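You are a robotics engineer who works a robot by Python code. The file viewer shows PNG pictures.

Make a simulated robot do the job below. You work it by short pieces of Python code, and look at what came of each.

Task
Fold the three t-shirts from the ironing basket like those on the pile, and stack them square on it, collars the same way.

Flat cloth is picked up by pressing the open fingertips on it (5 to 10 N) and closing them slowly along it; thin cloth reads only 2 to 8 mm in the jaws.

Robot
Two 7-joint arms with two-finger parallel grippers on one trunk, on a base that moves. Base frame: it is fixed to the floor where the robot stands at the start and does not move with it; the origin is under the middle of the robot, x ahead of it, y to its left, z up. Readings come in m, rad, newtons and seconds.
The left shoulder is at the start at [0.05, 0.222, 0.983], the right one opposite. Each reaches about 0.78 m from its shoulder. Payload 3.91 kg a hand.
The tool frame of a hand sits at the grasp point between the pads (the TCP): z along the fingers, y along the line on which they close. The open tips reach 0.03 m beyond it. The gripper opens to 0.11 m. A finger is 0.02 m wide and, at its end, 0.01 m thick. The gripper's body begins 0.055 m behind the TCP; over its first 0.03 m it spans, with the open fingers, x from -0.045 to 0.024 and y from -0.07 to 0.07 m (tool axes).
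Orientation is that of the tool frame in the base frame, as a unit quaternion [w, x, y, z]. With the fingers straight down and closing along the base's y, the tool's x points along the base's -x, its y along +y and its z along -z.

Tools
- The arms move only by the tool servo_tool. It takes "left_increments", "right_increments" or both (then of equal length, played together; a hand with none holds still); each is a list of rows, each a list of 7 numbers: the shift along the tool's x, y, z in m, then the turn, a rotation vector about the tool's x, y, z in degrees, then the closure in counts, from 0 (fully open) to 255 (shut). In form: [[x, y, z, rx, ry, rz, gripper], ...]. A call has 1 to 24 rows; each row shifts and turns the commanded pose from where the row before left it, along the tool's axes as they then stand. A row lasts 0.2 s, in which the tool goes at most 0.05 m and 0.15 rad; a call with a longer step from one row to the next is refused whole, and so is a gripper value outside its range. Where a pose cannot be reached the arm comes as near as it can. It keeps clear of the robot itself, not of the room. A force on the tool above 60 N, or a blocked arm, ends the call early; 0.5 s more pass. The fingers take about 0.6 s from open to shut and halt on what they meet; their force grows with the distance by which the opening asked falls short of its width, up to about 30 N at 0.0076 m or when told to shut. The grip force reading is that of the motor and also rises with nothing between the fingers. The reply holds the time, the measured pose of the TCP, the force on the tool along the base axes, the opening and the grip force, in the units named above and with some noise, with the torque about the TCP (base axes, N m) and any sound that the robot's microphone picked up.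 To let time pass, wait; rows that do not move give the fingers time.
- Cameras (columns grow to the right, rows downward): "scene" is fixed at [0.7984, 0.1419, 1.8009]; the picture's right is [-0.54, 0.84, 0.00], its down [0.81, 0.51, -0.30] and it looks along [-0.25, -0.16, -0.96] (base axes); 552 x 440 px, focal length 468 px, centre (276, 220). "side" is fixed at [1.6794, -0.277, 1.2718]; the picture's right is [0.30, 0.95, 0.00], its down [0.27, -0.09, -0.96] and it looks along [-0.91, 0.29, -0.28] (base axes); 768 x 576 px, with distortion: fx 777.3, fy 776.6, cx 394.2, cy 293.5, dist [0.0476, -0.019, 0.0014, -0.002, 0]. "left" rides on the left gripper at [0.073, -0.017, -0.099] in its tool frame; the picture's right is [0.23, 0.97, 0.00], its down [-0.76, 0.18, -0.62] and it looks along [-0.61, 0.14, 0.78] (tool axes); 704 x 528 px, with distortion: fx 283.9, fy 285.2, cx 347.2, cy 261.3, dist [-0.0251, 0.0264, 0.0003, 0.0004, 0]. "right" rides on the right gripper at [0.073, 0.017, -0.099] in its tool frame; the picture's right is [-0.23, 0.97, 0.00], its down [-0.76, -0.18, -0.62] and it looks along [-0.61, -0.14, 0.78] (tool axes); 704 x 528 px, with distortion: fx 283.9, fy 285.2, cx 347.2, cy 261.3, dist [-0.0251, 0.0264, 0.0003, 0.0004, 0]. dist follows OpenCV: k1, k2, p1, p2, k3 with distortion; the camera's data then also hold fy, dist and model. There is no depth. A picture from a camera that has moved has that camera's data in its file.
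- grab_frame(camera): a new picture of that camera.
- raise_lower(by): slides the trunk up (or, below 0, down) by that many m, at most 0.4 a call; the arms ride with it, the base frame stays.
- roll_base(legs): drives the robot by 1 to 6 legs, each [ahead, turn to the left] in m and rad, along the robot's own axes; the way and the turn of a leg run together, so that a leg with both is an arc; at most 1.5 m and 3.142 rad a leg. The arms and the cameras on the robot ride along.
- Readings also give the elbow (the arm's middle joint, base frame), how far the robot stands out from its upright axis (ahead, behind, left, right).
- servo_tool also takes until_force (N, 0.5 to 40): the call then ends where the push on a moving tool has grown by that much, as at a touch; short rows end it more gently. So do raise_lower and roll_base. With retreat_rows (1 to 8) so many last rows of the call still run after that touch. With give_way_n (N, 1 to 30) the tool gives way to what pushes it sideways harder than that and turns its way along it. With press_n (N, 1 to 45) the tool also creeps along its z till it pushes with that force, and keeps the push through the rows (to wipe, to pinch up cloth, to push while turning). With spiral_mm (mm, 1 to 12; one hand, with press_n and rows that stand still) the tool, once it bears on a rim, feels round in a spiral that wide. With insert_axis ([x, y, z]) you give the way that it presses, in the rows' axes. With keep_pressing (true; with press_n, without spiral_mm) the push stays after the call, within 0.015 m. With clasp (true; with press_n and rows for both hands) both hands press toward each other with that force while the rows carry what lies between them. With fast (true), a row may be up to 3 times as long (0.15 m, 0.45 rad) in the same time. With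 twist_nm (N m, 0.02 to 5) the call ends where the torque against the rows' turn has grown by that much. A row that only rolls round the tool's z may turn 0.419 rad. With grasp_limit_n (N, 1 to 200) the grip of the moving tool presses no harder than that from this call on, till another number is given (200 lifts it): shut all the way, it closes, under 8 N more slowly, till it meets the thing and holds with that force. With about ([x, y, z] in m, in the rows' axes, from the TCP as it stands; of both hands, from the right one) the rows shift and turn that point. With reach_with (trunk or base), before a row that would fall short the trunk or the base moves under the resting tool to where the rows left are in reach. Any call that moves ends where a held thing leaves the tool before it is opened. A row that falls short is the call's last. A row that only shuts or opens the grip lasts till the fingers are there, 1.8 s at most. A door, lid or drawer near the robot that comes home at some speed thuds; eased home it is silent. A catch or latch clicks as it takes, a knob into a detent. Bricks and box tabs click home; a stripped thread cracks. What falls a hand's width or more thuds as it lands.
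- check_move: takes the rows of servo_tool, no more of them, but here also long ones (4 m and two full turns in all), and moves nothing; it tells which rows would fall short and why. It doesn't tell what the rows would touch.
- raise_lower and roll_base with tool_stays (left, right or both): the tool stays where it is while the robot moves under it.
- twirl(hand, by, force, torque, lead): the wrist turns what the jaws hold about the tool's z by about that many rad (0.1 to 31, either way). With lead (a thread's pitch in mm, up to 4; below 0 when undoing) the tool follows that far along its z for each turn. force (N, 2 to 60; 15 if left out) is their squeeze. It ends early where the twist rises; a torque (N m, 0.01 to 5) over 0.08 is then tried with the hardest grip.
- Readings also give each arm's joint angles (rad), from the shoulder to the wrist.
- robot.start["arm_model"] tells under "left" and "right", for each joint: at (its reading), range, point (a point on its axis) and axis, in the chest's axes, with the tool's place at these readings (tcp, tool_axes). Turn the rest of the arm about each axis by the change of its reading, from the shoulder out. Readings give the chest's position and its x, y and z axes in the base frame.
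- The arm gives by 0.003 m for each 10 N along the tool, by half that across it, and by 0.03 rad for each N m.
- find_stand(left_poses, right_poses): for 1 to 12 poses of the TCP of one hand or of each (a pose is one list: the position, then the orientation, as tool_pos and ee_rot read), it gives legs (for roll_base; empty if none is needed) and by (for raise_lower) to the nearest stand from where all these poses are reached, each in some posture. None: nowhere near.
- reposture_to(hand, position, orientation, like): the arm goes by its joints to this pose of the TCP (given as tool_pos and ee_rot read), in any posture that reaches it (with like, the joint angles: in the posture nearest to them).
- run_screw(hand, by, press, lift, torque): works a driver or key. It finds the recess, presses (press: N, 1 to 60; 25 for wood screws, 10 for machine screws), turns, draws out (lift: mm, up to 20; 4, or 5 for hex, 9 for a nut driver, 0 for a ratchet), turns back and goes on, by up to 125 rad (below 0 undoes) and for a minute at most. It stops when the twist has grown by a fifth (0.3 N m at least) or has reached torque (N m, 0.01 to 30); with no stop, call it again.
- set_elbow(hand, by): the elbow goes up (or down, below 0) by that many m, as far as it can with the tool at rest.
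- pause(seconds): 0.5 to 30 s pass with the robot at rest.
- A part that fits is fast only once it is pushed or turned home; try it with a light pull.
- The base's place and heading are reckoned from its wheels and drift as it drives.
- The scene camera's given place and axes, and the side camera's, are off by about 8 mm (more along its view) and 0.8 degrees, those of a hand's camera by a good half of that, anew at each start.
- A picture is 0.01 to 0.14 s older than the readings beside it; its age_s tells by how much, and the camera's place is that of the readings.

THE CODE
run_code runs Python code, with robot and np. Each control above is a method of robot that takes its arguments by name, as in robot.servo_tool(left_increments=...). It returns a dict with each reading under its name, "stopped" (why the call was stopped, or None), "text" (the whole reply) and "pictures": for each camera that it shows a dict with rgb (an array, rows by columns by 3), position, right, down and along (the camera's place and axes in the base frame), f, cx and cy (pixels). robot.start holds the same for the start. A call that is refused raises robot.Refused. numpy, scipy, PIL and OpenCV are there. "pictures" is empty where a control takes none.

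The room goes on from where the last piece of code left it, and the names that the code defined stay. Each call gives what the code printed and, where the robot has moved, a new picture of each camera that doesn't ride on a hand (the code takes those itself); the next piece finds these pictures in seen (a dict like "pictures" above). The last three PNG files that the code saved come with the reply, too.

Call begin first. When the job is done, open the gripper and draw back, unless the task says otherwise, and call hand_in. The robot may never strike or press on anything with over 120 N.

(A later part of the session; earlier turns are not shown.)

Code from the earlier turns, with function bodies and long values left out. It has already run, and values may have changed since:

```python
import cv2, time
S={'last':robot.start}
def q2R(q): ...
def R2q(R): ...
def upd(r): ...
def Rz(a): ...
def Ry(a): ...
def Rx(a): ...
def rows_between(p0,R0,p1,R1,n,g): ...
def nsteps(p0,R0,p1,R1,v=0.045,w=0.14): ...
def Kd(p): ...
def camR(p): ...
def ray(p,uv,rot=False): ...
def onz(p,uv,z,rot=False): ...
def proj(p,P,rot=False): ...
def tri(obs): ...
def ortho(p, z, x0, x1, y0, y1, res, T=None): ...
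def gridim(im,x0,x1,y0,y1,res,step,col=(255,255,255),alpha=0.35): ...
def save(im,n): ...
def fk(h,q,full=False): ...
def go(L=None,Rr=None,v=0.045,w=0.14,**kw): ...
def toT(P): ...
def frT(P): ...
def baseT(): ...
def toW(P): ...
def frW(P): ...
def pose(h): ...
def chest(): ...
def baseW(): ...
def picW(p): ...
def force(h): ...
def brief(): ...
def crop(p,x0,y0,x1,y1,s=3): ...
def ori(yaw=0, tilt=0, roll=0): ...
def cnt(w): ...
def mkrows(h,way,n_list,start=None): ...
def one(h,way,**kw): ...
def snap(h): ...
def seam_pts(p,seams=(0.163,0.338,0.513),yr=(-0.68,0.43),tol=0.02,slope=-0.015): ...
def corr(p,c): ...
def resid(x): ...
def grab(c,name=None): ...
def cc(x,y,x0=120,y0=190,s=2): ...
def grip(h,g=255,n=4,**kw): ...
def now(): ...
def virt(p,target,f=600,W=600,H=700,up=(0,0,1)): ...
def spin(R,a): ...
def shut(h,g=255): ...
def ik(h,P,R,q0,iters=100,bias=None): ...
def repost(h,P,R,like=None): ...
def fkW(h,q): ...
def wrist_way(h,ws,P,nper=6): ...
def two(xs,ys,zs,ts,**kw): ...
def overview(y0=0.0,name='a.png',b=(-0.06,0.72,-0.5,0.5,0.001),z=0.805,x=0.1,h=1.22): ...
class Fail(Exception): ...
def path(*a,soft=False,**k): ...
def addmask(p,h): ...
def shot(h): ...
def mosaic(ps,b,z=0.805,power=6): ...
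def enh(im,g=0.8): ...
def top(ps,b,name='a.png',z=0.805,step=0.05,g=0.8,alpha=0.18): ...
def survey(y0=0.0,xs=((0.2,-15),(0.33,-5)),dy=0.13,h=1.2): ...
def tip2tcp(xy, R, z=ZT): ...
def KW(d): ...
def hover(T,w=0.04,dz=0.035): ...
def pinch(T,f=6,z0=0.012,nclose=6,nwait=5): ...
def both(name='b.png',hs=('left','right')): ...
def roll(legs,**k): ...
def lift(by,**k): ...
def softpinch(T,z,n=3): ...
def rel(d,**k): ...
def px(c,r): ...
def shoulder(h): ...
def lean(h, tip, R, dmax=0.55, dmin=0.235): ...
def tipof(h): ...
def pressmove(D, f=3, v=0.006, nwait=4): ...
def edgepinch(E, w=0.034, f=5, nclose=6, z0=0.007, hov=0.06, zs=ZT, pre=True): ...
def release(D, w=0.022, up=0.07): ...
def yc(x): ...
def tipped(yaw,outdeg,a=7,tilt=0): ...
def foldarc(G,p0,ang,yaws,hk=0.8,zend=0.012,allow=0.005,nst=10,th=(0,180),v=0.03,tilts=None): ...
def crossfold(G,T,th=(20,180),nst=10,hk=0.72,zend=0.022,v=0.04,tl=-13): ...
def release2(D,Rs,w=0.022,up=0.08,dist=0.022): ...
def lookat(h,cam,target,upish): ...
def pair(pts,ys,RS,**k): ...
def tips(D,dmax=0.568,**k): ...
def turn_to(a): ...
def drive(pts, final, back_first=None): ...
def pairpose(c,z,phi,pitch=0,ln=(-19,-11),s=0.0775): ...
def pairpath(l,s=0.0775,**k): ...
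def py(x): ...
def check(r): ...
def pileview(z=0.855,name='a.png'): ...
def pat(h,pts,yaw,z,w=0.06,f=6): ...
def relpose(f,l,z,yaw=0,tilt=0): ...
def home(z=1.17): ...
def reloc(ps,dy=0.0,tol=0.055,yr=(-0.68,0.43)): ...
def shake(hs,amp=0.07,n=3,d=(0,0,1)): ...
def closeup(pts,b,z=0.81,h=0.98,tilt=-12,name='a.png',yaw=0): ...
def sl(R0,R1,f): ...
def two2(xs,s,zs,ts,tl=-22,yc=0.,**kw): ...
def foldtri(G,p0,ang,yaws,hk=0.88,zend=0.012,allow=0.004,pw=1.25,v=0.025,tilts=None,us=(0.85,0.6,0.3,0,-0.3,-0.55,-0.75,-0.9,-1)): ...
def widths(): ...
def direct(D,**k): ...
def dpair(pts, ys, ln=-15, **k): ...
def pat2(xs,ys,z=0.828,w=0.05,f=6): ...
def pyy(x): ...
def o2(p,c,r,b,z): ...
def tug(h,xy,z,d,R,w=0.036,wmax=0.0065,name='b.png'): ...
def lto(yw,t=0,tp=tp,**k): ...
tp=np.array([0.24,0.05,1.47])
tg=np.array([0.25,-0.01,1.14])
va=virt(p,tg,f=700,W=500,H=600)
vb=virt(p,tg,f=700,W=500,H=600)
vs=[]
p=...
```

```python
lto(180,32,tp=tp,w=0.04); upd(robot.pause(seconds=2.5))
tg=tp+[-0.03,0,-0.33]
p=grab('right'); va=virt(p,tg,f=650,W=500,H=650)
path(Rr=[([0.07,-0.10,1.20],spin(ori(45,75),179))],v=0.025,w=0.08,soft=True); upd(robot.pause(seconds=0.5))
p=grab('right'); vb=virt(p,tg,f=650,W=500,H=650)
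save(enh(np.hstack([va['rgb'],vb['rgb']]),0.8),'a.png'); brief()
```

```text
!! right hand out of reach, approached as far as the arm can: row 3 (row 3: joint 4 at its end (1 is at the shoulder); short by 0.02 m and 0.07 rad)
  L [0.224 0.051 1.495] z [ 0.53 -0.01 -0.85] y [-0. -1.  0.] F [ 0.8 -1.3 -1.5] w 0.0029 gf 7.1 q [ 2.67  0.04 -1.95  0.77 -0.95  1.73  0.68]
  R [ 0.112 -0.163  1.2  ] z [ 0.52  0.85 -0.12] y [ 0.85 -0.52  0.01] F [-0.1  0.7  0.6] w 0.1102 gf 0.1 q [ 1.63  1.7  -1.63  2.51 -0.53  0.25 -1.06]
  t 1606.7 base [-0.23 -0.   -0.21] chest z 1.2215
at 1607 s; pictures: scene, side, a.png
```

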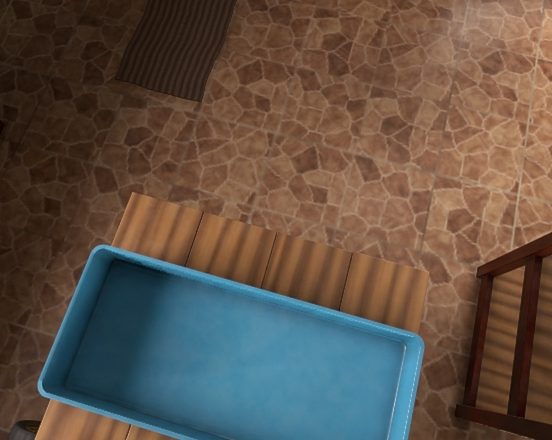

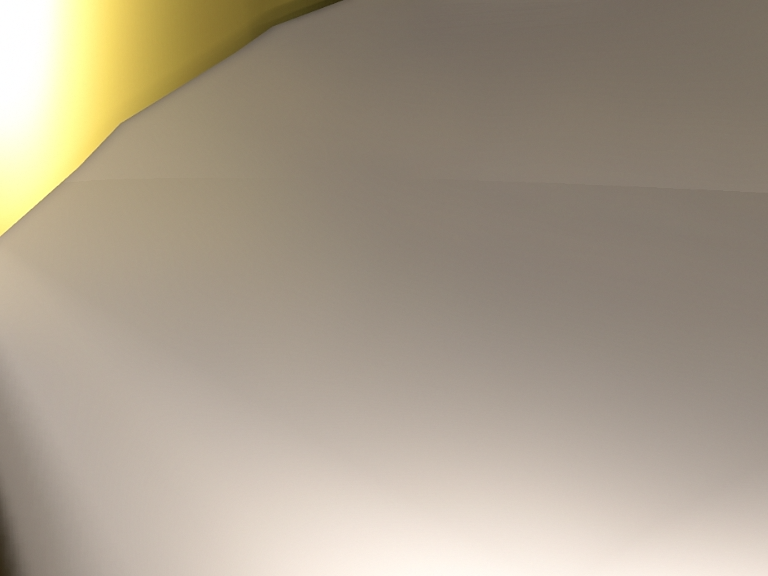

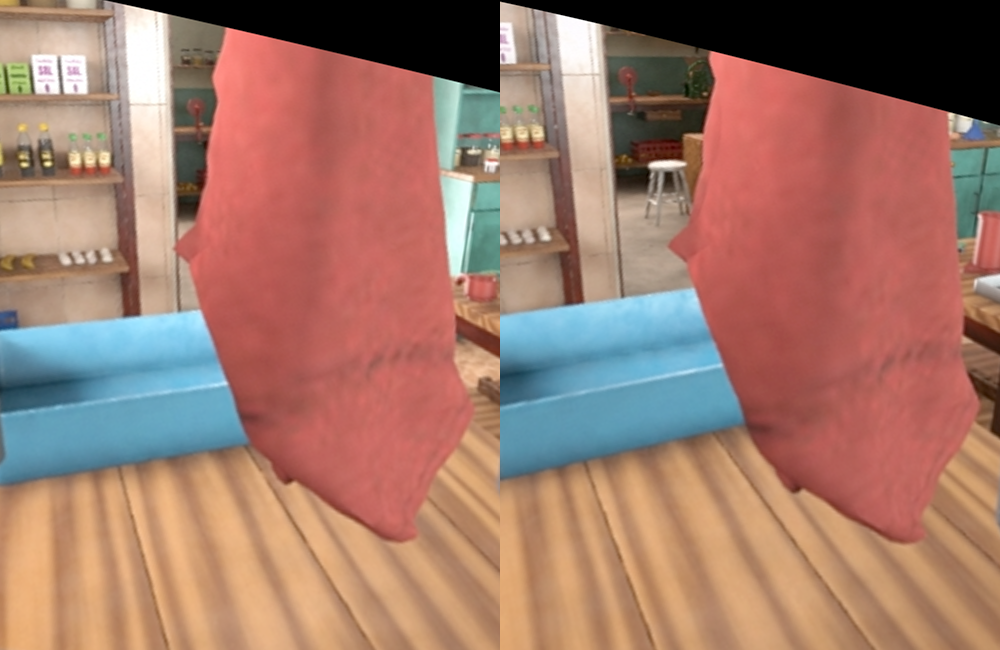

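```python
def lto2(yw,t,az,tp,**k):
    R=Rz(az)@Ry(-t)@ori(yw); return path(L=[(tp-R[:,2]*0.03,R)],**k)
path(Rr=[([0.14,-0.21,1.21],spin(ori(65,88),179))],v=0.025,w=0.08)
tp=np.array([0.25,0.03,1.47])
lto2(210,32,-20,tp,w=0.08); lto2(240,32,-40,tp,w=0.08); upd(robot.pause(seconds=2.0))
tg=tp+[-0.01,-0.02,-0.32]
vs=[virt(grab('right'),tg,f=650,W=450,H=650)]
for yw in (175,125):
    lto2(yw,32,-40,tp,w=0.07); upd(robot.pause(seconds=2.0)); vs.append(virt(grab('right'),tg,f=650,W=450,H=650))
save(enh(np.hstack([v['rgb'] for v in vs]),0.8),'a.png'); brief()
```

```text
L [0.238 0.04  1.495] z [ 0.4  -0.34 -0.85] y [-0.9   0.01 -0.43] F [-0.2  0.1  0.1] w 0.0028 gf 6.6 q [ 2.49  0.12 -1.61  0.67 -1.    1.74 -0.9 ]
  R [ 0.14  -0.209  1.21 ] z [ 0.42  0.91 -0.03] y [ 0.91 -0.42  0.02] F [ 0.3 -0.6 -0.5] w 0.1102 gf 0.1 q [ 1.78  1.68 -1.79  2.25 -0.1   0.57 -1.53]
  t 1625.5 base [-0.23 -0.   -0.21] chest z 1.2215
at 1625 s; pictures: scene, side, a.png
```

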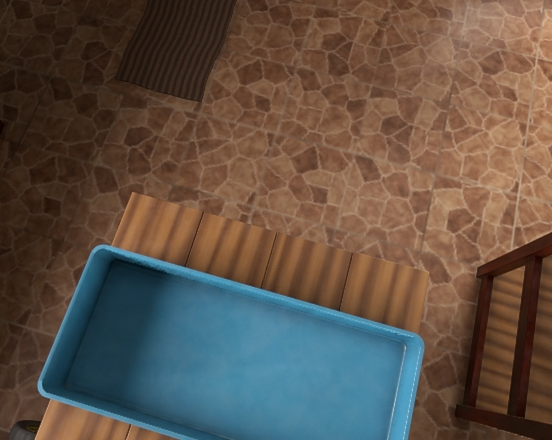

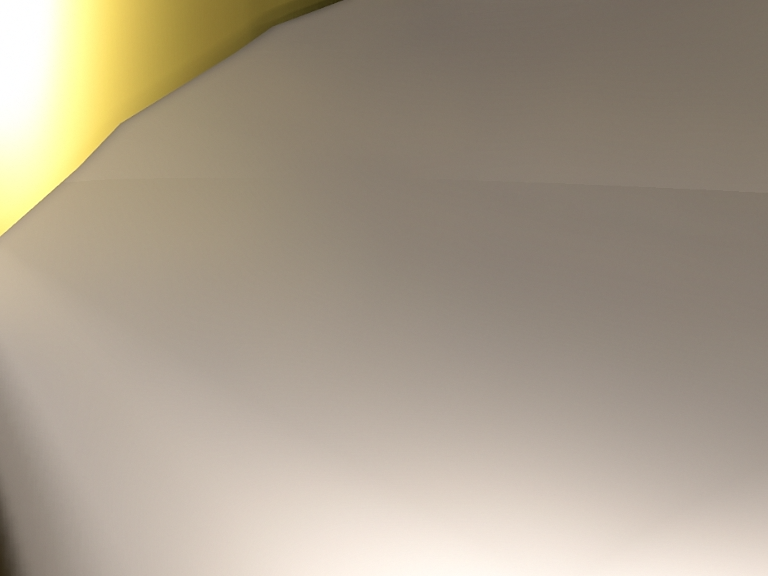

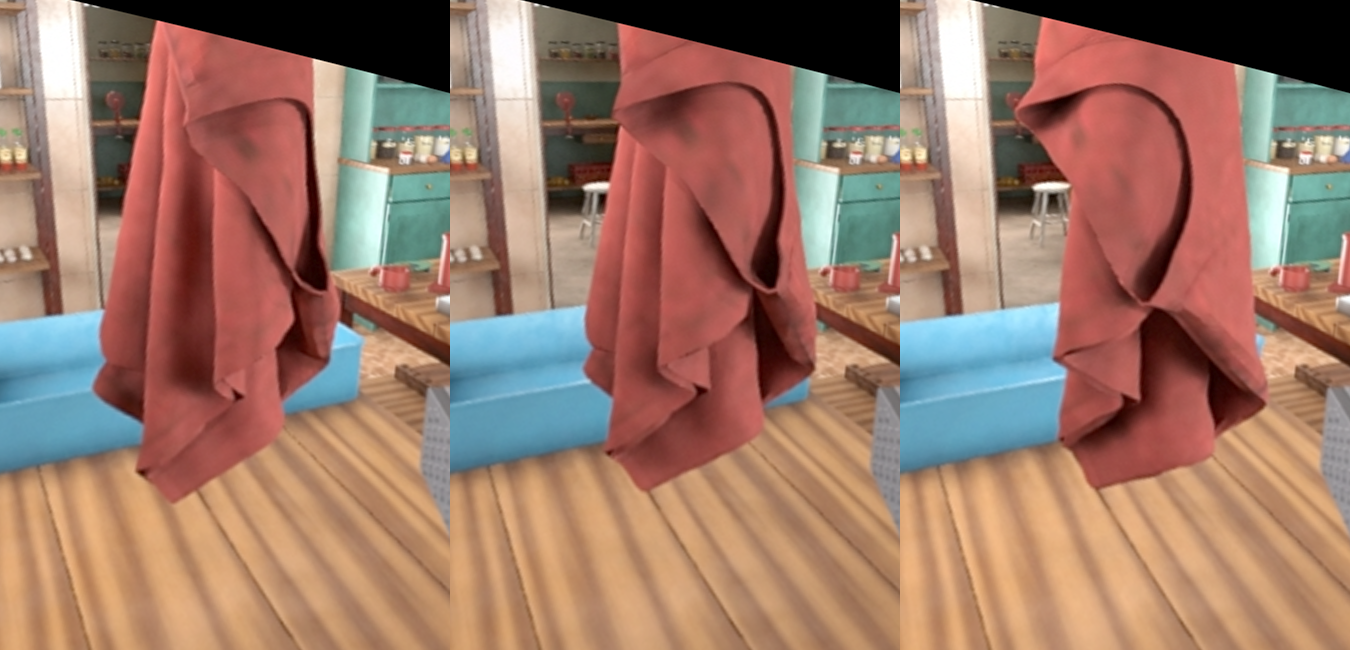

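```python
tg=np.array([0.24,-0.03,1.16])
va=virt(grab('right'),tg,f=750,W=550,H=600)
path(Rr=[([0.25,-0.22,1.15],spin(ori(88,88),179))],v=0.025,w=0.08); upd(robot.pause(seconds=0.5))
vb=virt(grab('right'),tg,f=750,W=550,H=600)
save(enh(np.hstack([va['rgb'],vb['rgb']]),0.8),'a.png'); brief()
```

```text
L [0.238 0.04  1.495] z [ 0.4  -0.34 -0.85] y [-0.9   0.01 -0.43] F [ 0.2 -0.7 -0.4] w 0.0028 gf 6.6 q [ 2.51  0.12 -1.66  0.68 -0.94  1.72 -0.9 ]
  R [ 0.25  -0.219  1.149] z [ 0.04  1.   -0.03] y [ 1.   -0.04  0.02] F [-0.9  0.2 -0.6] w 0.1102 gf 0.2 q [ 1.65  1.09 -1.92  1.43  0.15  1.22 -1.86]
  t 1627.9 base [-0.23 -0.   -0.21] chest z 1.2225
at 1628 s; pictures: scene, side, a.png
```

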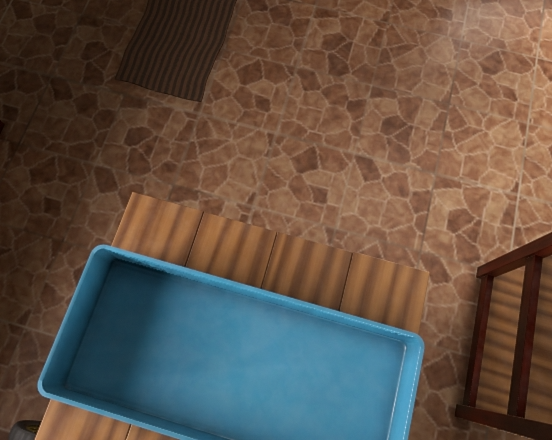

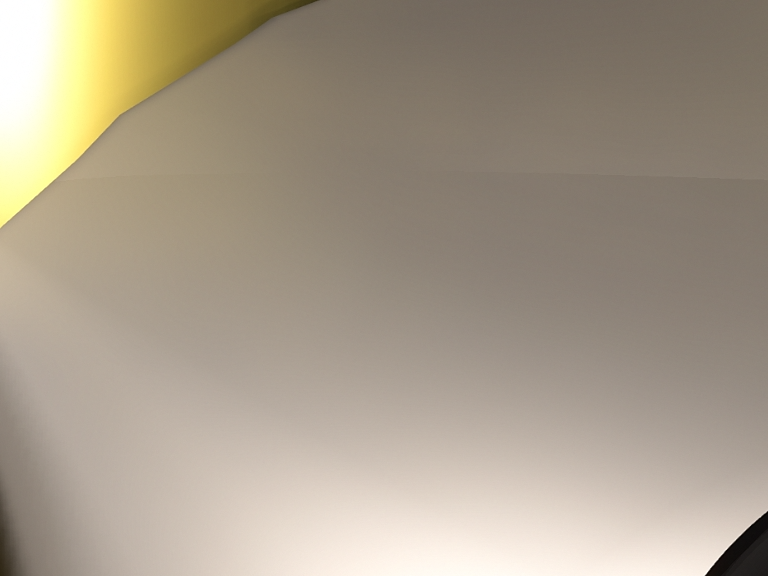

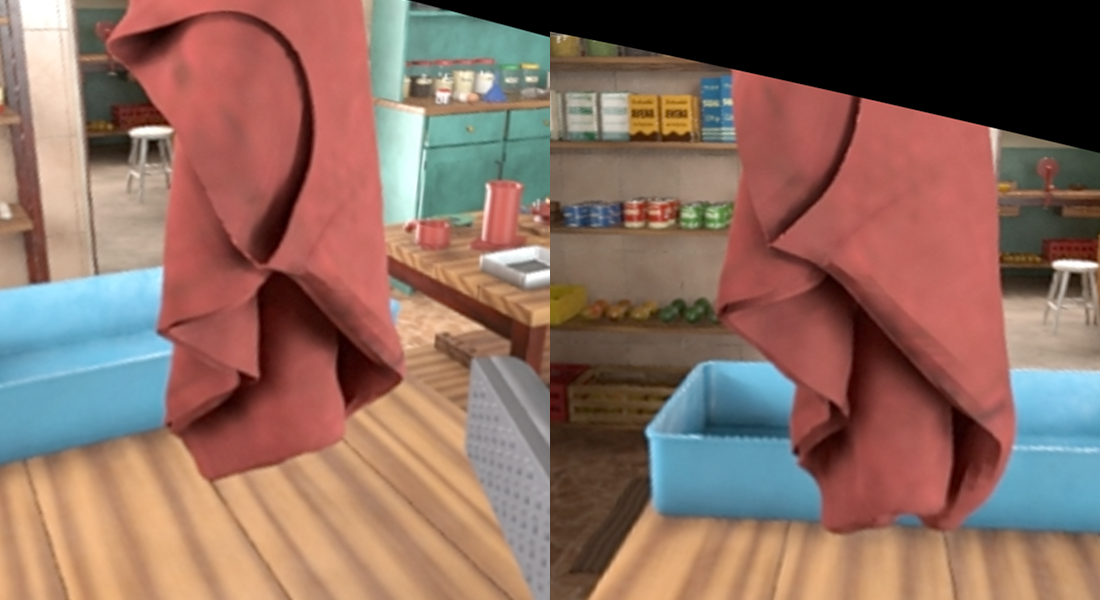

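```python
A=tri([(va,(264,266),0),(vb,(220,247),0)]);B=tri([(va,(293,272),0),(vb,(276,266),0)]);C=tri([(va,(399,373),0),(vb,(432,418),0)])
print(A,B,C,np.linalg.norm(B[0]-C[0]))
print(tri([(va,(338,332),0),(vb,(398,404),0)]),tri([(va,(344,420),0),(vb,(395,525),0)]))
print(va['position'],vb['position'])
```

```text
(array([ 0.223, -0.056,  1.185]), [0.0010510433139175439, 0.0010510433139179003]) (array([ 0.242, -0.043,  1.176]), [0.0006700864510469332, 0.0006700864510467178]) (array([ 0.301, -0.039,  1.116]), [0.0005305699766465188, 0.0005305699766467393]) 0.0848409117852036
(array([0.295, 0.01 , 1.111]), [0.006512641841657062, 0.00651264184165705]) (array([ 0.294, -0.001,  1.06 ]), [0.008906289249441196, 0.008906289249440915])
[ 0.113 -0.303  1.281] [ 0.262 -0.316  1.22 ]
at 1628 s; pictures: none, as the robot has not moved
```

```python
Rg=spin(ori(58,85),179); tq=np.array([0.243,-0.034,1.179]); pg=tq-Rg[:,2]*0.03
W_=[(pg-Rg[:,2]*0.06,Rg,cnt(0.046)),(pg,Rg)]
path(Rr=W_,dry=True)
path(Rr=W_[:1],v=0.025,w=0.08); ve=virt(grab('right'),tq,f=500,W=520,H=560)
path(Rr=W_[1:],v=0.012); vf=virt(grab('right'),tq,f=400,W=520,H=560)
save(enh(np.hstack([ve['rgb'],vf['rgb']]),0.8),'a.png'); brief()
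```

```text
every row is in reach
  L [0.238 0.04  1.495] z [ 0.4  -0.34 -0.85] y [-0.9   0.01 -0.43] F [ 0.5 -0.1 -0.8] w 0.0028 gf 6.4 q [ 2.51  0.11 -1.66  0.66 -0.94  1.73 -0.91]
  R [ 0.227 -0.059  1.182] z [ 0.52  0.85 -0.09] y [ 0.85 -0.52  0.02] F [-0.3 -0.7 -0.3] w 0.0462 gf 0.1 q [ 1.56  1.05 -1.64  2.17  0.2  -0.1  -1.83]
  t 1631.8 base [-0.23 -0.   -0.21] chest z 1.2216
at 1632 s; pictures: scene, side, a.png
```

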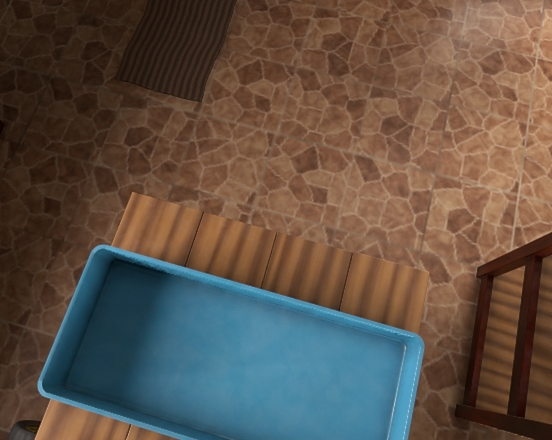

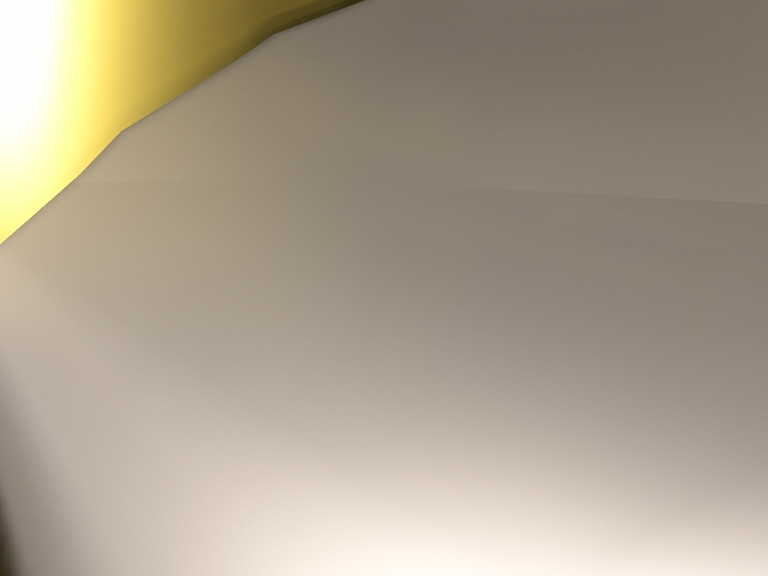

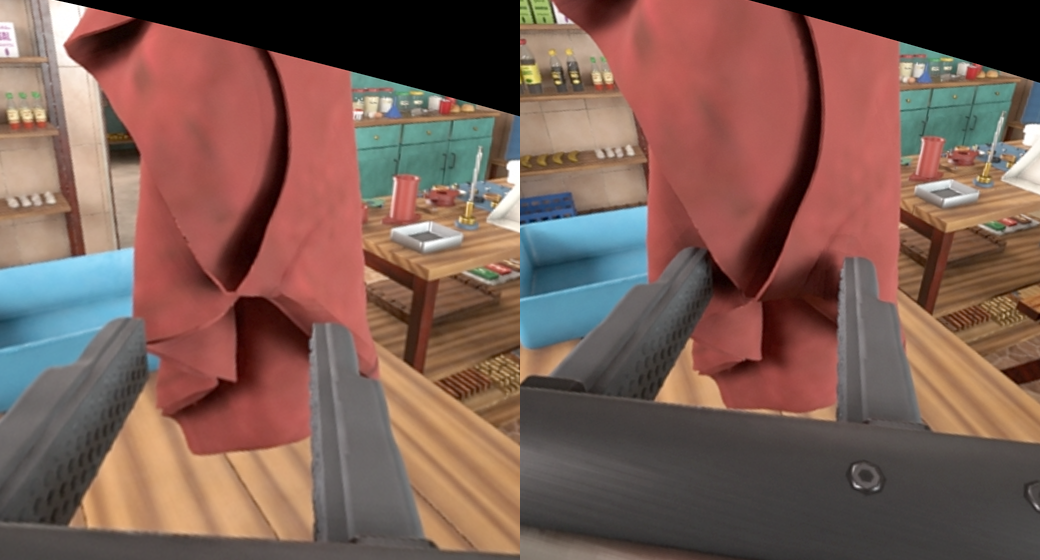

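```python
shut('right'); print(widths(),S['last']['right_grip_force'])
Rg2=spin(ori(82,85),179)
path(Rr=[(np.array([0.25,-0.055,1.19])-Rg2[:,2]*0.03,Rg2)],v=0.012,w=0.07); brief()
save(enh(virt(grab('right'),tipof('right'),f=400,W=520,H=560)['rgb'],0.8),'a.png')
```

```text
(0.0028, 0.0026) 27.0
  L [0.237 0.04  1.496] z [ 0.4  -0.34 -0.85] y [-0.9   0.   -0.43] F [0.3 0.7 0.2] w 0.0028 gf 7.0 q [ 2.51  0.12 -1.66  0.68 -0.94  1.72 -0.9 ]
  R [ 0.246 -0.086  1.192] z [ 0.14  0.99 -0.09] y [ 0.99 -0.14  0.02] F [-0.  -0.1  0.5] w 0.0026 gf 26.8 q [ 1.82  0.96 -1.95  1.76  0.22  0.67 -1.79]
  t 1635.7 base [-0.23 -0.   -0.21] chest z 1.2227
at 1636 s; pictures: scene, side, a.png
```

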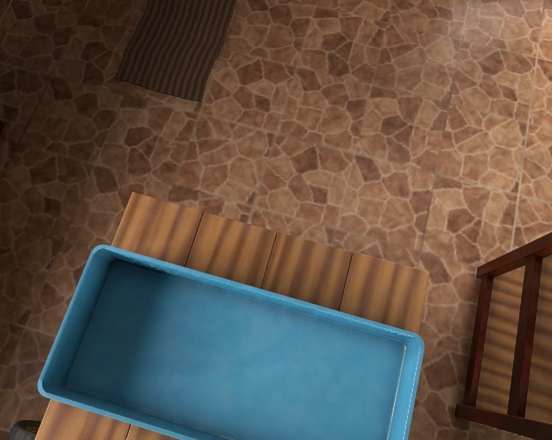

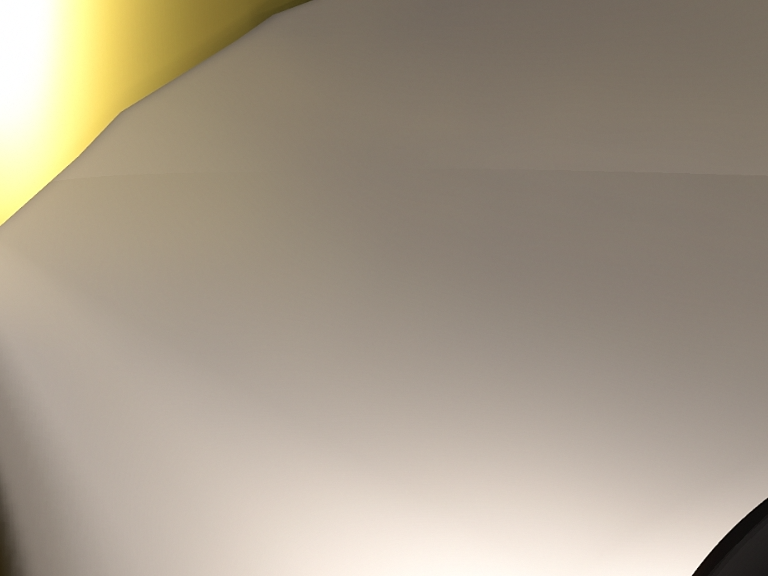

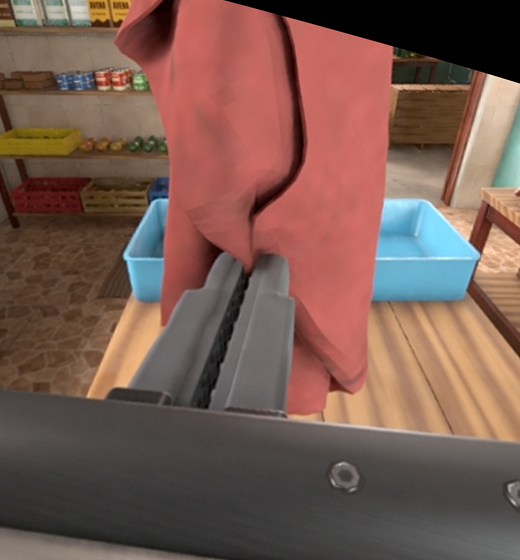

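```python
RL0=pose('left')[1]; RR1=ori(-90,-35,25); RR2=ori(-90,-15,45)
Ls=[(np.array([0.26,0.12,1.44])-RL0[:,2]*0.03,RL0),(np.array([0.28,0.17,1.36])-RL0[:,2]*0.03,RL0)]
Rs=[(np.array([0.27,-0.06,1.29])-RR1[:,2]*0.03,RR1),(np.array([0.29,-0.05,1.42])-RR2[:,2]*0.03,RR2)]
path(L=Ls,Rr=Rs,dry=True)
path(L=Ls,Rr=Rs,v=0.025,w=0.09); brief()
```

```text
every row is in reach
  L [0.27  0.179 1.384] z [ 0.4  -0.34 -0.85] y [-0.9   0.01 -0.43] F [-0.2  0.7  0.5] w 0.0028 gf 6.8 q [ 2.37  0.66 -1.71  1.27 -1.05  1.52 -0.95]
  R [ 0.269 -0.053  1.441] z [ 0.71  0.18 -0.68] y [ 0.7  -0.19  0.68] F [-1.  -0.3  0. ] w 0.0026 gf 27.5 q [ 2.68  0.31 -2.02  1.32 -1.06  1.18 -0.53]
  t 1640.0 base [-0.23 -0.   -0.21] chest z 1.2222
at 1640 s; pictures: scene, side
```

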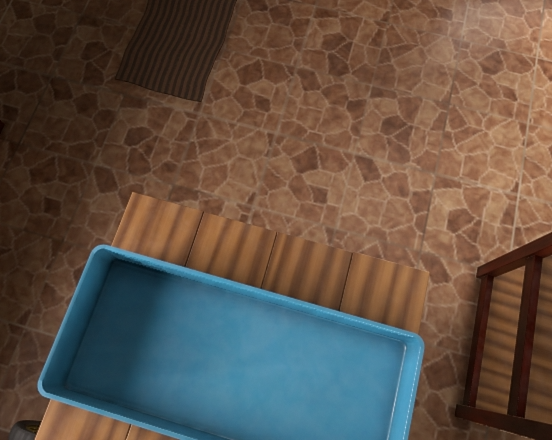

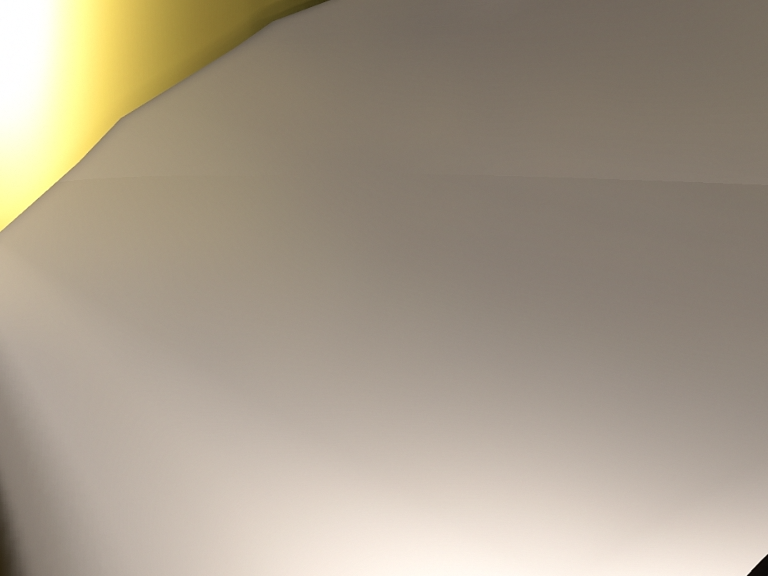

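```python
rel({'left':[0.0,-0.03,-0.11]},v=0.025); shut('left',0); rel({'left':[-0.02,0.09,0.03]},v=0.03)
Rv=spin(ori(-70,80),-179)
Rm=ori(100,-45)
print(path(L=[([0.22,0.25,1.33],Rm),([0.22,0.22,1.33],Rv)],dry=True))
path(L=[([0.22,0.25,1.33],Rm),([0.22,0.22,1.33],Rv)],w=0.13); upd(robot.pause(seconds=1.0))
tg=tipof('right')+[0,0.02,-0.17]
va=virt(grab('left'),tg,f=600,W=520,H=700)
path(L=[([0.14,0.18,1.31],spin(ori(-52,82),-179))],v=0.03,w=0.1); upd(robot.pause(seconds=0.5))
vb=virt(grab('left'),tg,f=600,W=520,H=700)
save(enh(np.hstack([va['rgb'],vb['rgb']]),0.8),'a.png'); brief()
```

```text
every row is in reach
None
  L [0.14  0.179 1.31 ] z [ 0.6  -0.78 -0.14] y [-0.79 -0.61 -0.02] F [-0.6 -0.1  1.2] w 0.1099 gf 0.1 q [ 2.12  1.57 -1.61  2.37 -1.09  0.48 -0.11]
  R [ 0.269 -0.053  1.441] z [ 0.71  0.18 -0.68] y [ 0.71 -0.18  0.68] F [ 0.7  0.5 -0.3] w 0.0026 gf 27.5 q [ 2.68  0.31 -2.02  1.31 -1.06  1.18 -0.54]
  t 1653.9 base [-0.23 -0.   -0.21] chest z 1.222
at 1654 s; pictures: scene, side, a.png
```

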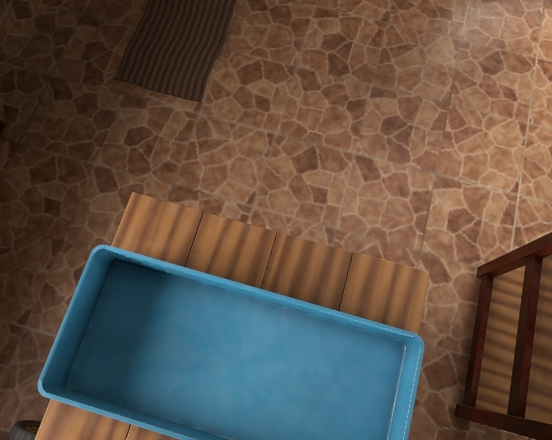

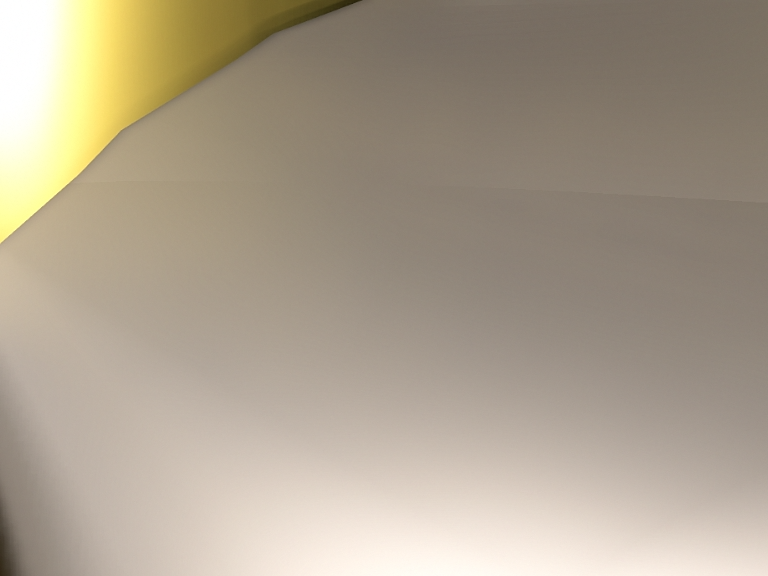

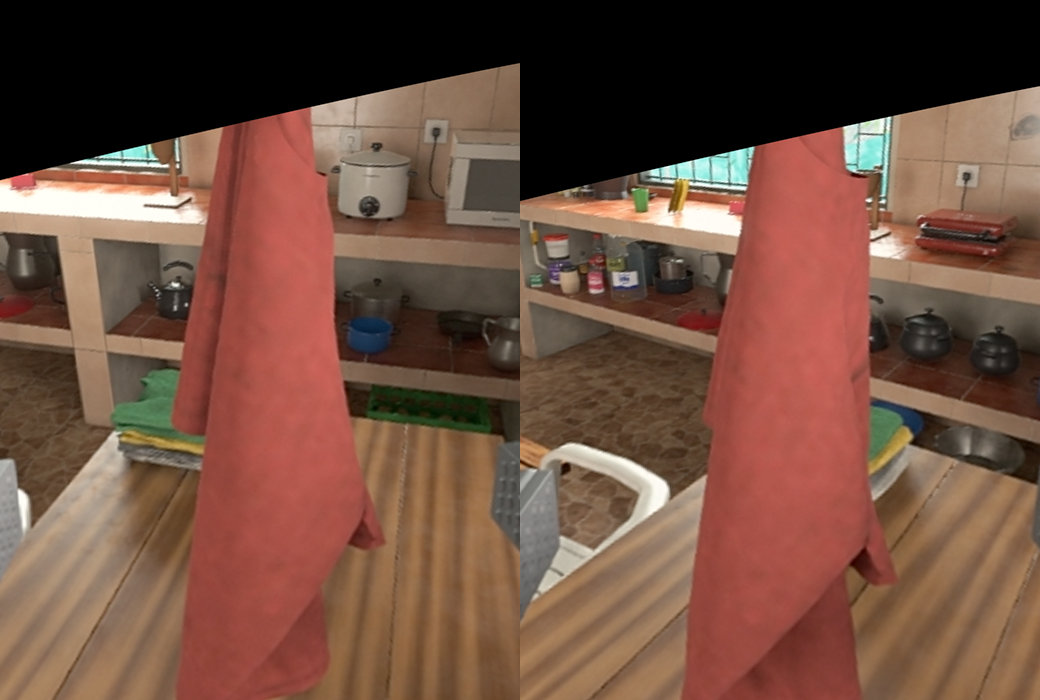

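```python
def rto(yw,t,az,tp,**k):
    R=Rz(az)@Ry(-t)@ori(yw); return path(Rr=[(tp-R[:,2]*0.03,R)],**k)
tr=np.array([0.25,-0.05,1.41]); tg=tr+[0,0.02,-0.17]
path(L=[([0.17,0.19,1.31],spin(ori(-66,82),-179))],v=0.03,w=0.1)
vs=[]
for yw in (-115,-150,-185):
    rto(yw,22,10,tr,w=0.06,v=0.015); upd(robot.pause(seconds=2.0)); vs.append(virt(grab('left'),tg,f=600,W=440,H=700))
save(enh(np.hstack([v['rgb'] for v in vs]),0.8),'a.png'); brief()
```

```text
L [0.17  0.191 1.31 ] z [ 0.4  -0.9  -0.14] y [-0.91 -0.41 -0.01] F [ 0.6 -0.8 -0.6] w 0.1099 gf 0.1 q [ 2.01  1.46 -1.61  2.09 -0.48  0.65 -0.81]
  R [ 0.239 -0.052  1.438] z [ 0.38  0.07 -0.92] y [ 0.09 -1.   -0.03] F [ 0.5 -1.3 -0.5] w 0.0026 gf 27.7 q [ 2.65  0.08 -2.13  0.88 -0.7   1.66  0.58]
  t 1670.4 base [-0.23 -0.   -0.21] chest z 1.2214
at 1670 s; pictures: scene, side, a.png
```

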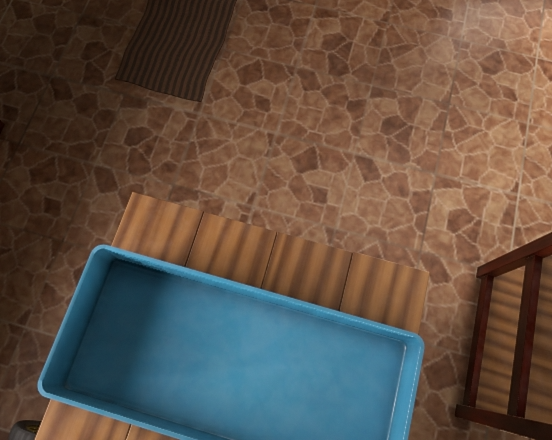

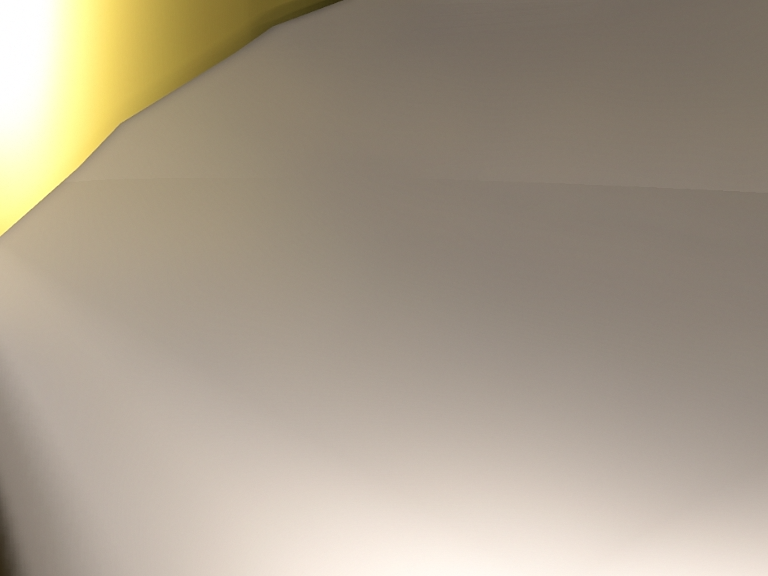

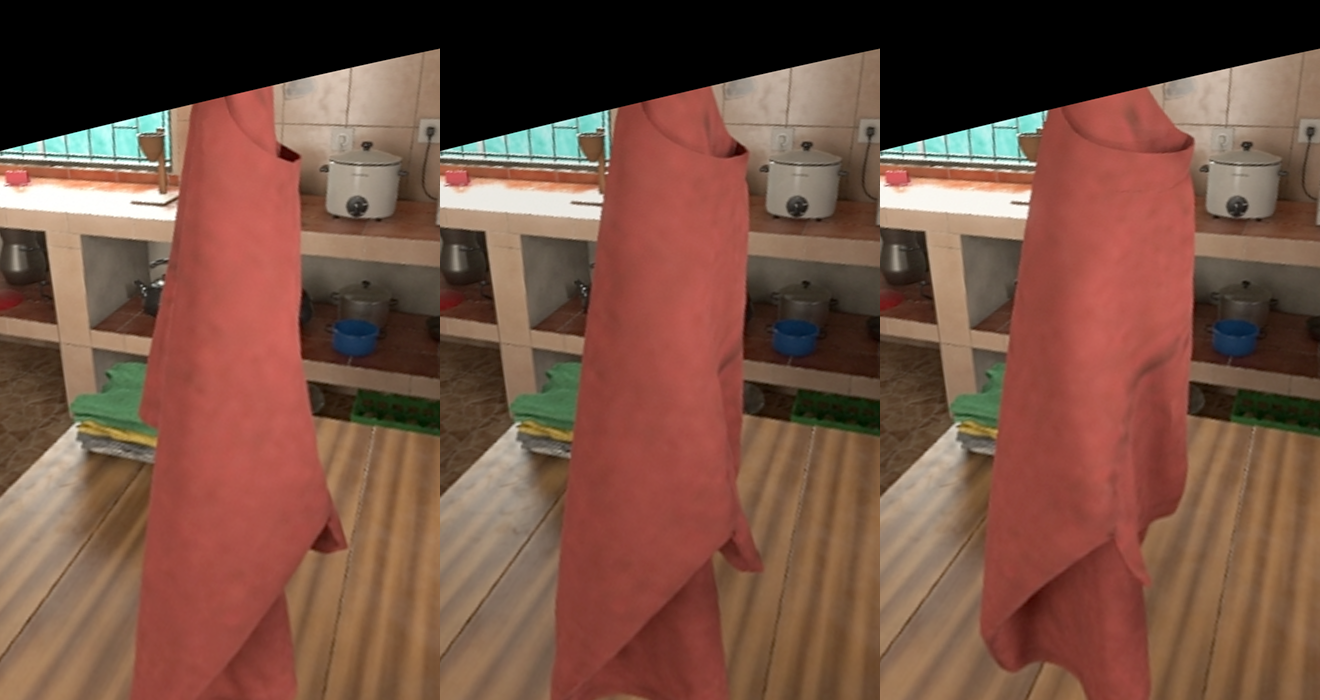

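```python
vs=[]
for yw in (-215,-245):
    rto(yw,22,10,tr,w=0.06,v=0.015); upd(robot.pause(seconds=2.0)); vs.append(virt(grab('left'),tg,f=600,W=520,H=700))
save(enh(np.hstack([v['rgb'] for v in vs]),0.8),'a.png'); brief()
```

```text
L [0.17  0.191 1.31 ] z [ 0.41 -0.9  -0.14] y [-0.91 -0.41 -0.01] F [0.6 0.3 0.9] w 0.1099 gf 0.1 q [ 2.01  1.46 -1.61  2.09 -0.48  0.65 -0.81]
  R [ 0.239 -0.053  1.438] z [ 0.37  0.07 -0.93] y [-0.75 -0.56 -0.34] F [-0.2  0.1 -0.8] w 0.0026 gf 27.7 q [ 2.65  0.08 -2.14  0.87 -0.69  1.66  1.62]
  t 1679.4 base [-0.23 -0.   -0.21] chest z 1.2214
at 1680 s; pictures: scene, side, a.png
```

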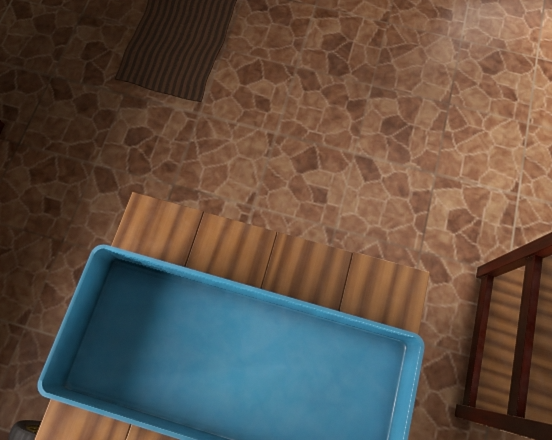

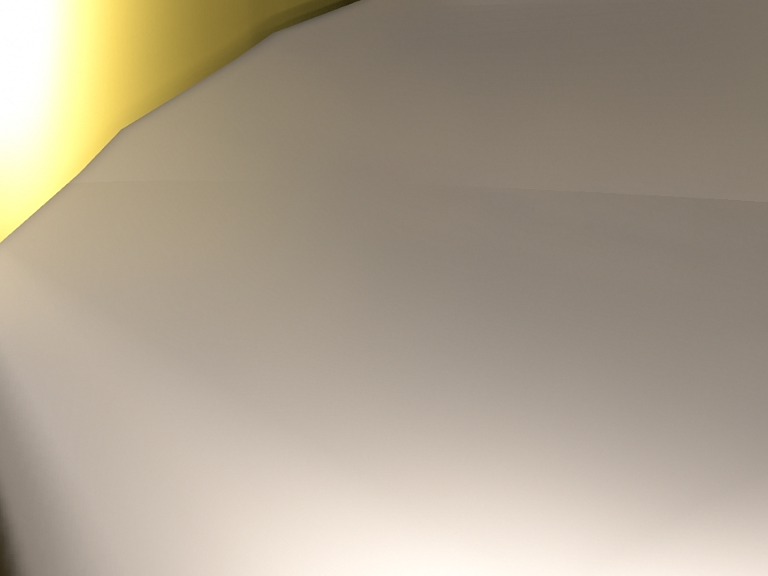

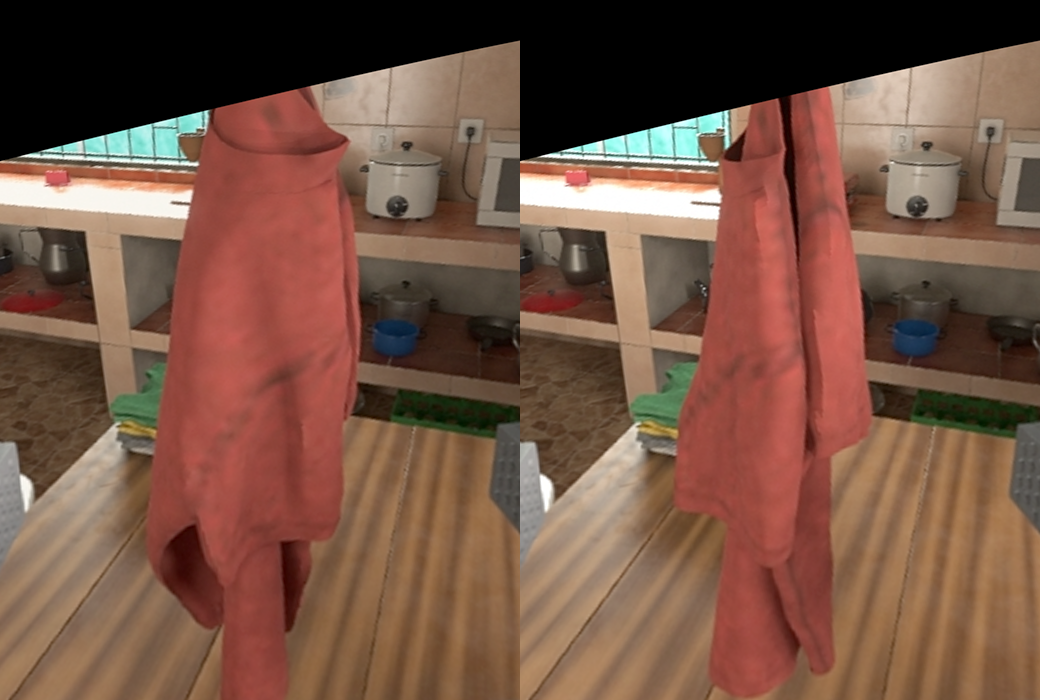

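```python
tg=np.array([0.235,-0.02,1.27])
path(L=[([0.21,0.14,1.30],spin(ori(-80,85),-179))],v=0.025,w=0.1); upd(robot.pause(seconds=0.5)); va=virt(grab('left'),tg,f=650,W=520,H=650)
path(L=[([0.13,0.11,1.30],spin(ori(-52,80),-179))],v=0.025,w=0.1,soft=True); upd(robot.pause(seconds=0.5)); vb=virt(grab('left'),tg,f=650,W=520,H=650)
save(enh(np.hstack([va['rgb'],vb['rgb']]),0.8),'a.png'); brief()
```

```text
L [0.13  0.111 1.3  ] z [ 0.61 -0.77 -0.18] y [-0.79 -0.61 -0.02] F [0.2 1.2 0.6] w 0.1099 gf 0.1 q [ 2.79  1.28 -2.32  2.48 -1.73  0.3   0.67]
  R [ 0.239 -0.053  1.438] z [ 0.37  0.07 -0.93] y [-0.75 -0.56 -0.34] F [ 0.3  0.4 -0.8] w 0.0026 gf 27.9 q [ 2.65  0.08 -2.14  0.88 -0.69  1.65  1.63]
  t 1685.3 base [-0.23 -0.   -0.21] chest z 1.2234
at 1686 s; pictures: scene, side, a.png
```

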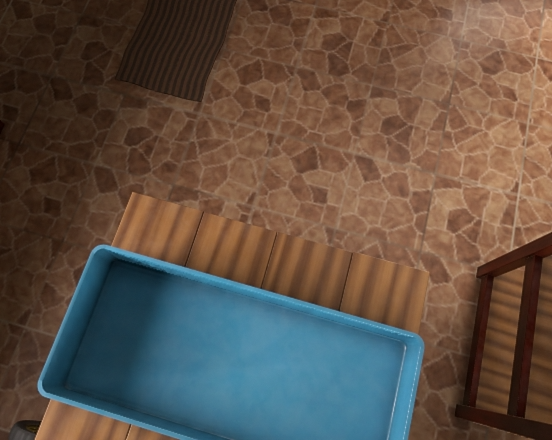

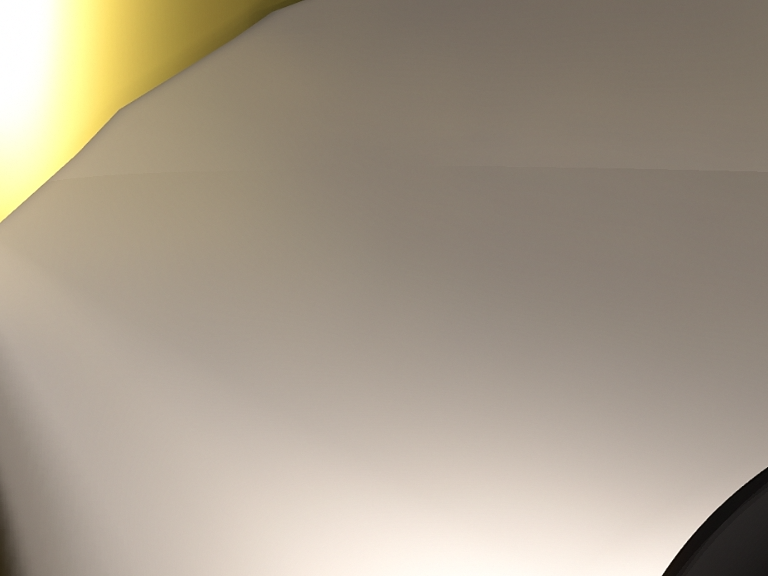

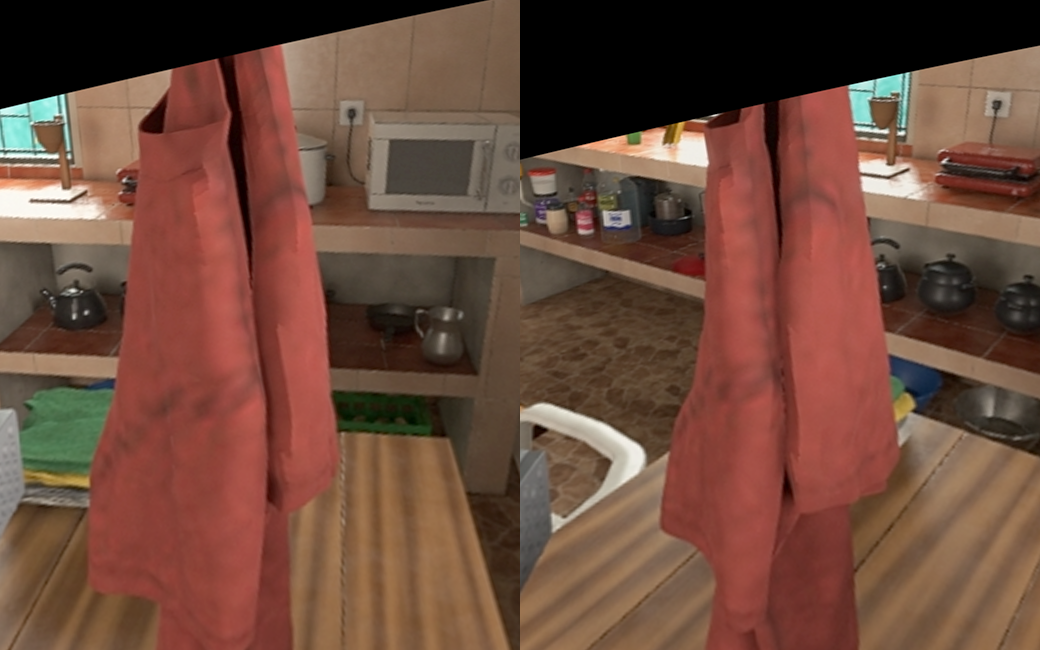

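```python
for a_,b_,n in [((229,120),(228,117),'band right'),((205,170),(212,167),'band base'),((255,388),(252,378),'shoulder pt'),((140,130),(186,122),'band left'),((195,183),(204,178),'ridge'),((290,200),(295,203),'R shoulder pt'),((277,320),(269,325),'R ridge'),((245,200),(257,198),'gap')]:
    print(n,tri([(va,a_,0),(vb,b_,0)]))
print(va['position'],vb['position'])
save(enh(np.hstack([cv2.resize(v['rgb'][40:330,120:330],None,fx=2.5,fy=2.5,interpolation=cv2.INTER_CUBIC) for v in (va,vb)]),1.0),'a.png')
```

```text
band right (array([ 0.246, -0.015,  1.354]), [0.0007550166970876303, 0.000755016697087912])
band base (array([ 0.255, -0.016,  1.334]), [4.435030174752472e-05, 4.435030174735198e-05])
shoulder pt (array([ 0.237, -0.017,  1.243]), [0.0014924967779871418, 0.0014924967779869377])
band left (array([ 0.285, -0.035,  1.347]), [0.0003082070039720585, 0.00030820700397201755])
ridge (array([ 0.259, -0.016,  1.33 ]), [0.00010923750000037679, 0.00010923750000069268])
R shoulder pt (array([ 0.224, -0.028,  1.322]), [0.0006008265671120186, 0.0006008265671122319])
R ridge (array([ 0.227, -0.016,  1.274]), [0.000329931492257187, 0.00032993149225747284])
gap (array([ 0.242, -0.028,  1.321]), [0.00048077268931255167, 0.0004807726893121285])
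[0.205 0.228 1.379] [0.089 0.181 1.388]
at 1686 s; pictures: a.png
```

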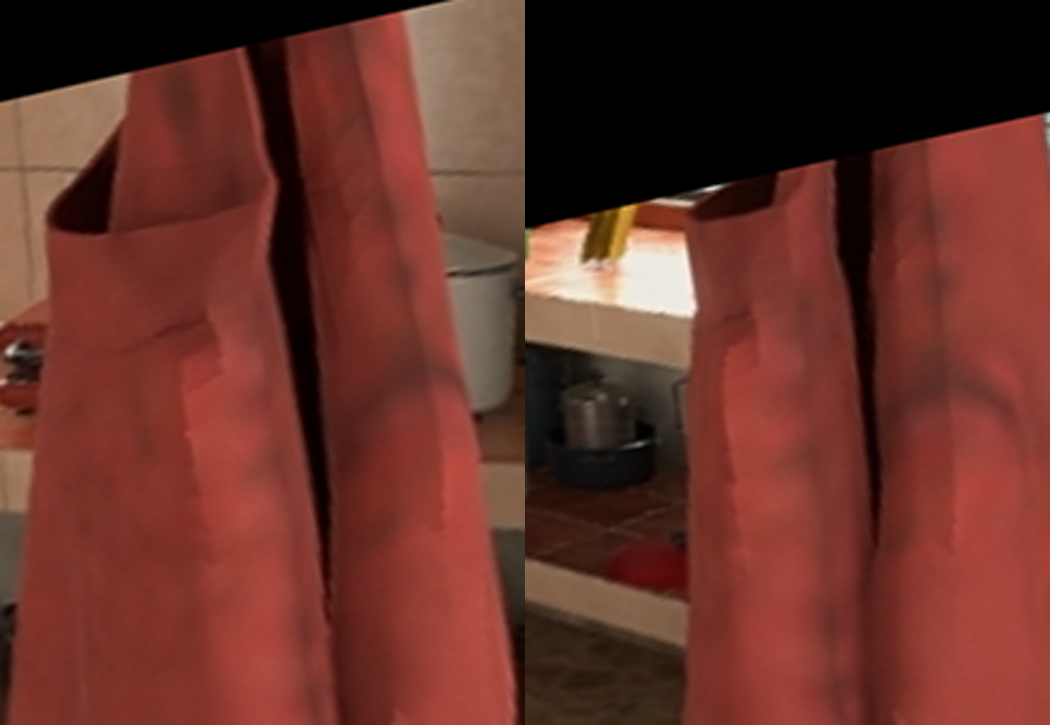

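```python
Rg=spin(ori(-64,82),-179); d=Rg[:,2]; n=np.array([np.sin(np.radians(64)),np.cos(np.radians(64)),0])
s0=np.array([0.248,-0.015,1.343]); tq=s0+n*0.0135+d*0.021; pg=tq-d*0.03
path(L=[(pg-d*0.045,Rg,cnt(0.04))],v=0.02,w=0.08); ve=virt(grab('left'),tq,f=500,W=520,H=560)
path(L=[(pg,Rg)],v=0.008); vf=virt(grab('left'),tq,f=400,W=520,H=560)
save(enh(np.hstack([ve['rgb'],vf['rgb']]),0.8),'a.png'); brief()
```

```text
L [ 0.258 -0.002  1.342] z [ 0.43 -0.89 -0.14] y [-0.9  -0.44 -0.01] F [-0.1 -0.4  0.8] w 0.0399 gf 0.1 q [ 2.08  0.74 -1.72  1.83 -1.04  0.24 -0.13]
  R [ 0.239 -0.053  1.438] z [ 0.37  0.07 -0.93] y [-0.75 -0.56 -0.34] F [ 0.1  0.5 -1. ] w 0.0026 gf 27.2 q [ 2.65  0.08 -2.14  0.88 -0.69  1.65  1.63]
  t 1690.2 base [-0.23 -0.   -0.21] chest z 1.2218
at 1691 s; pictures: scene, side, a.png
```

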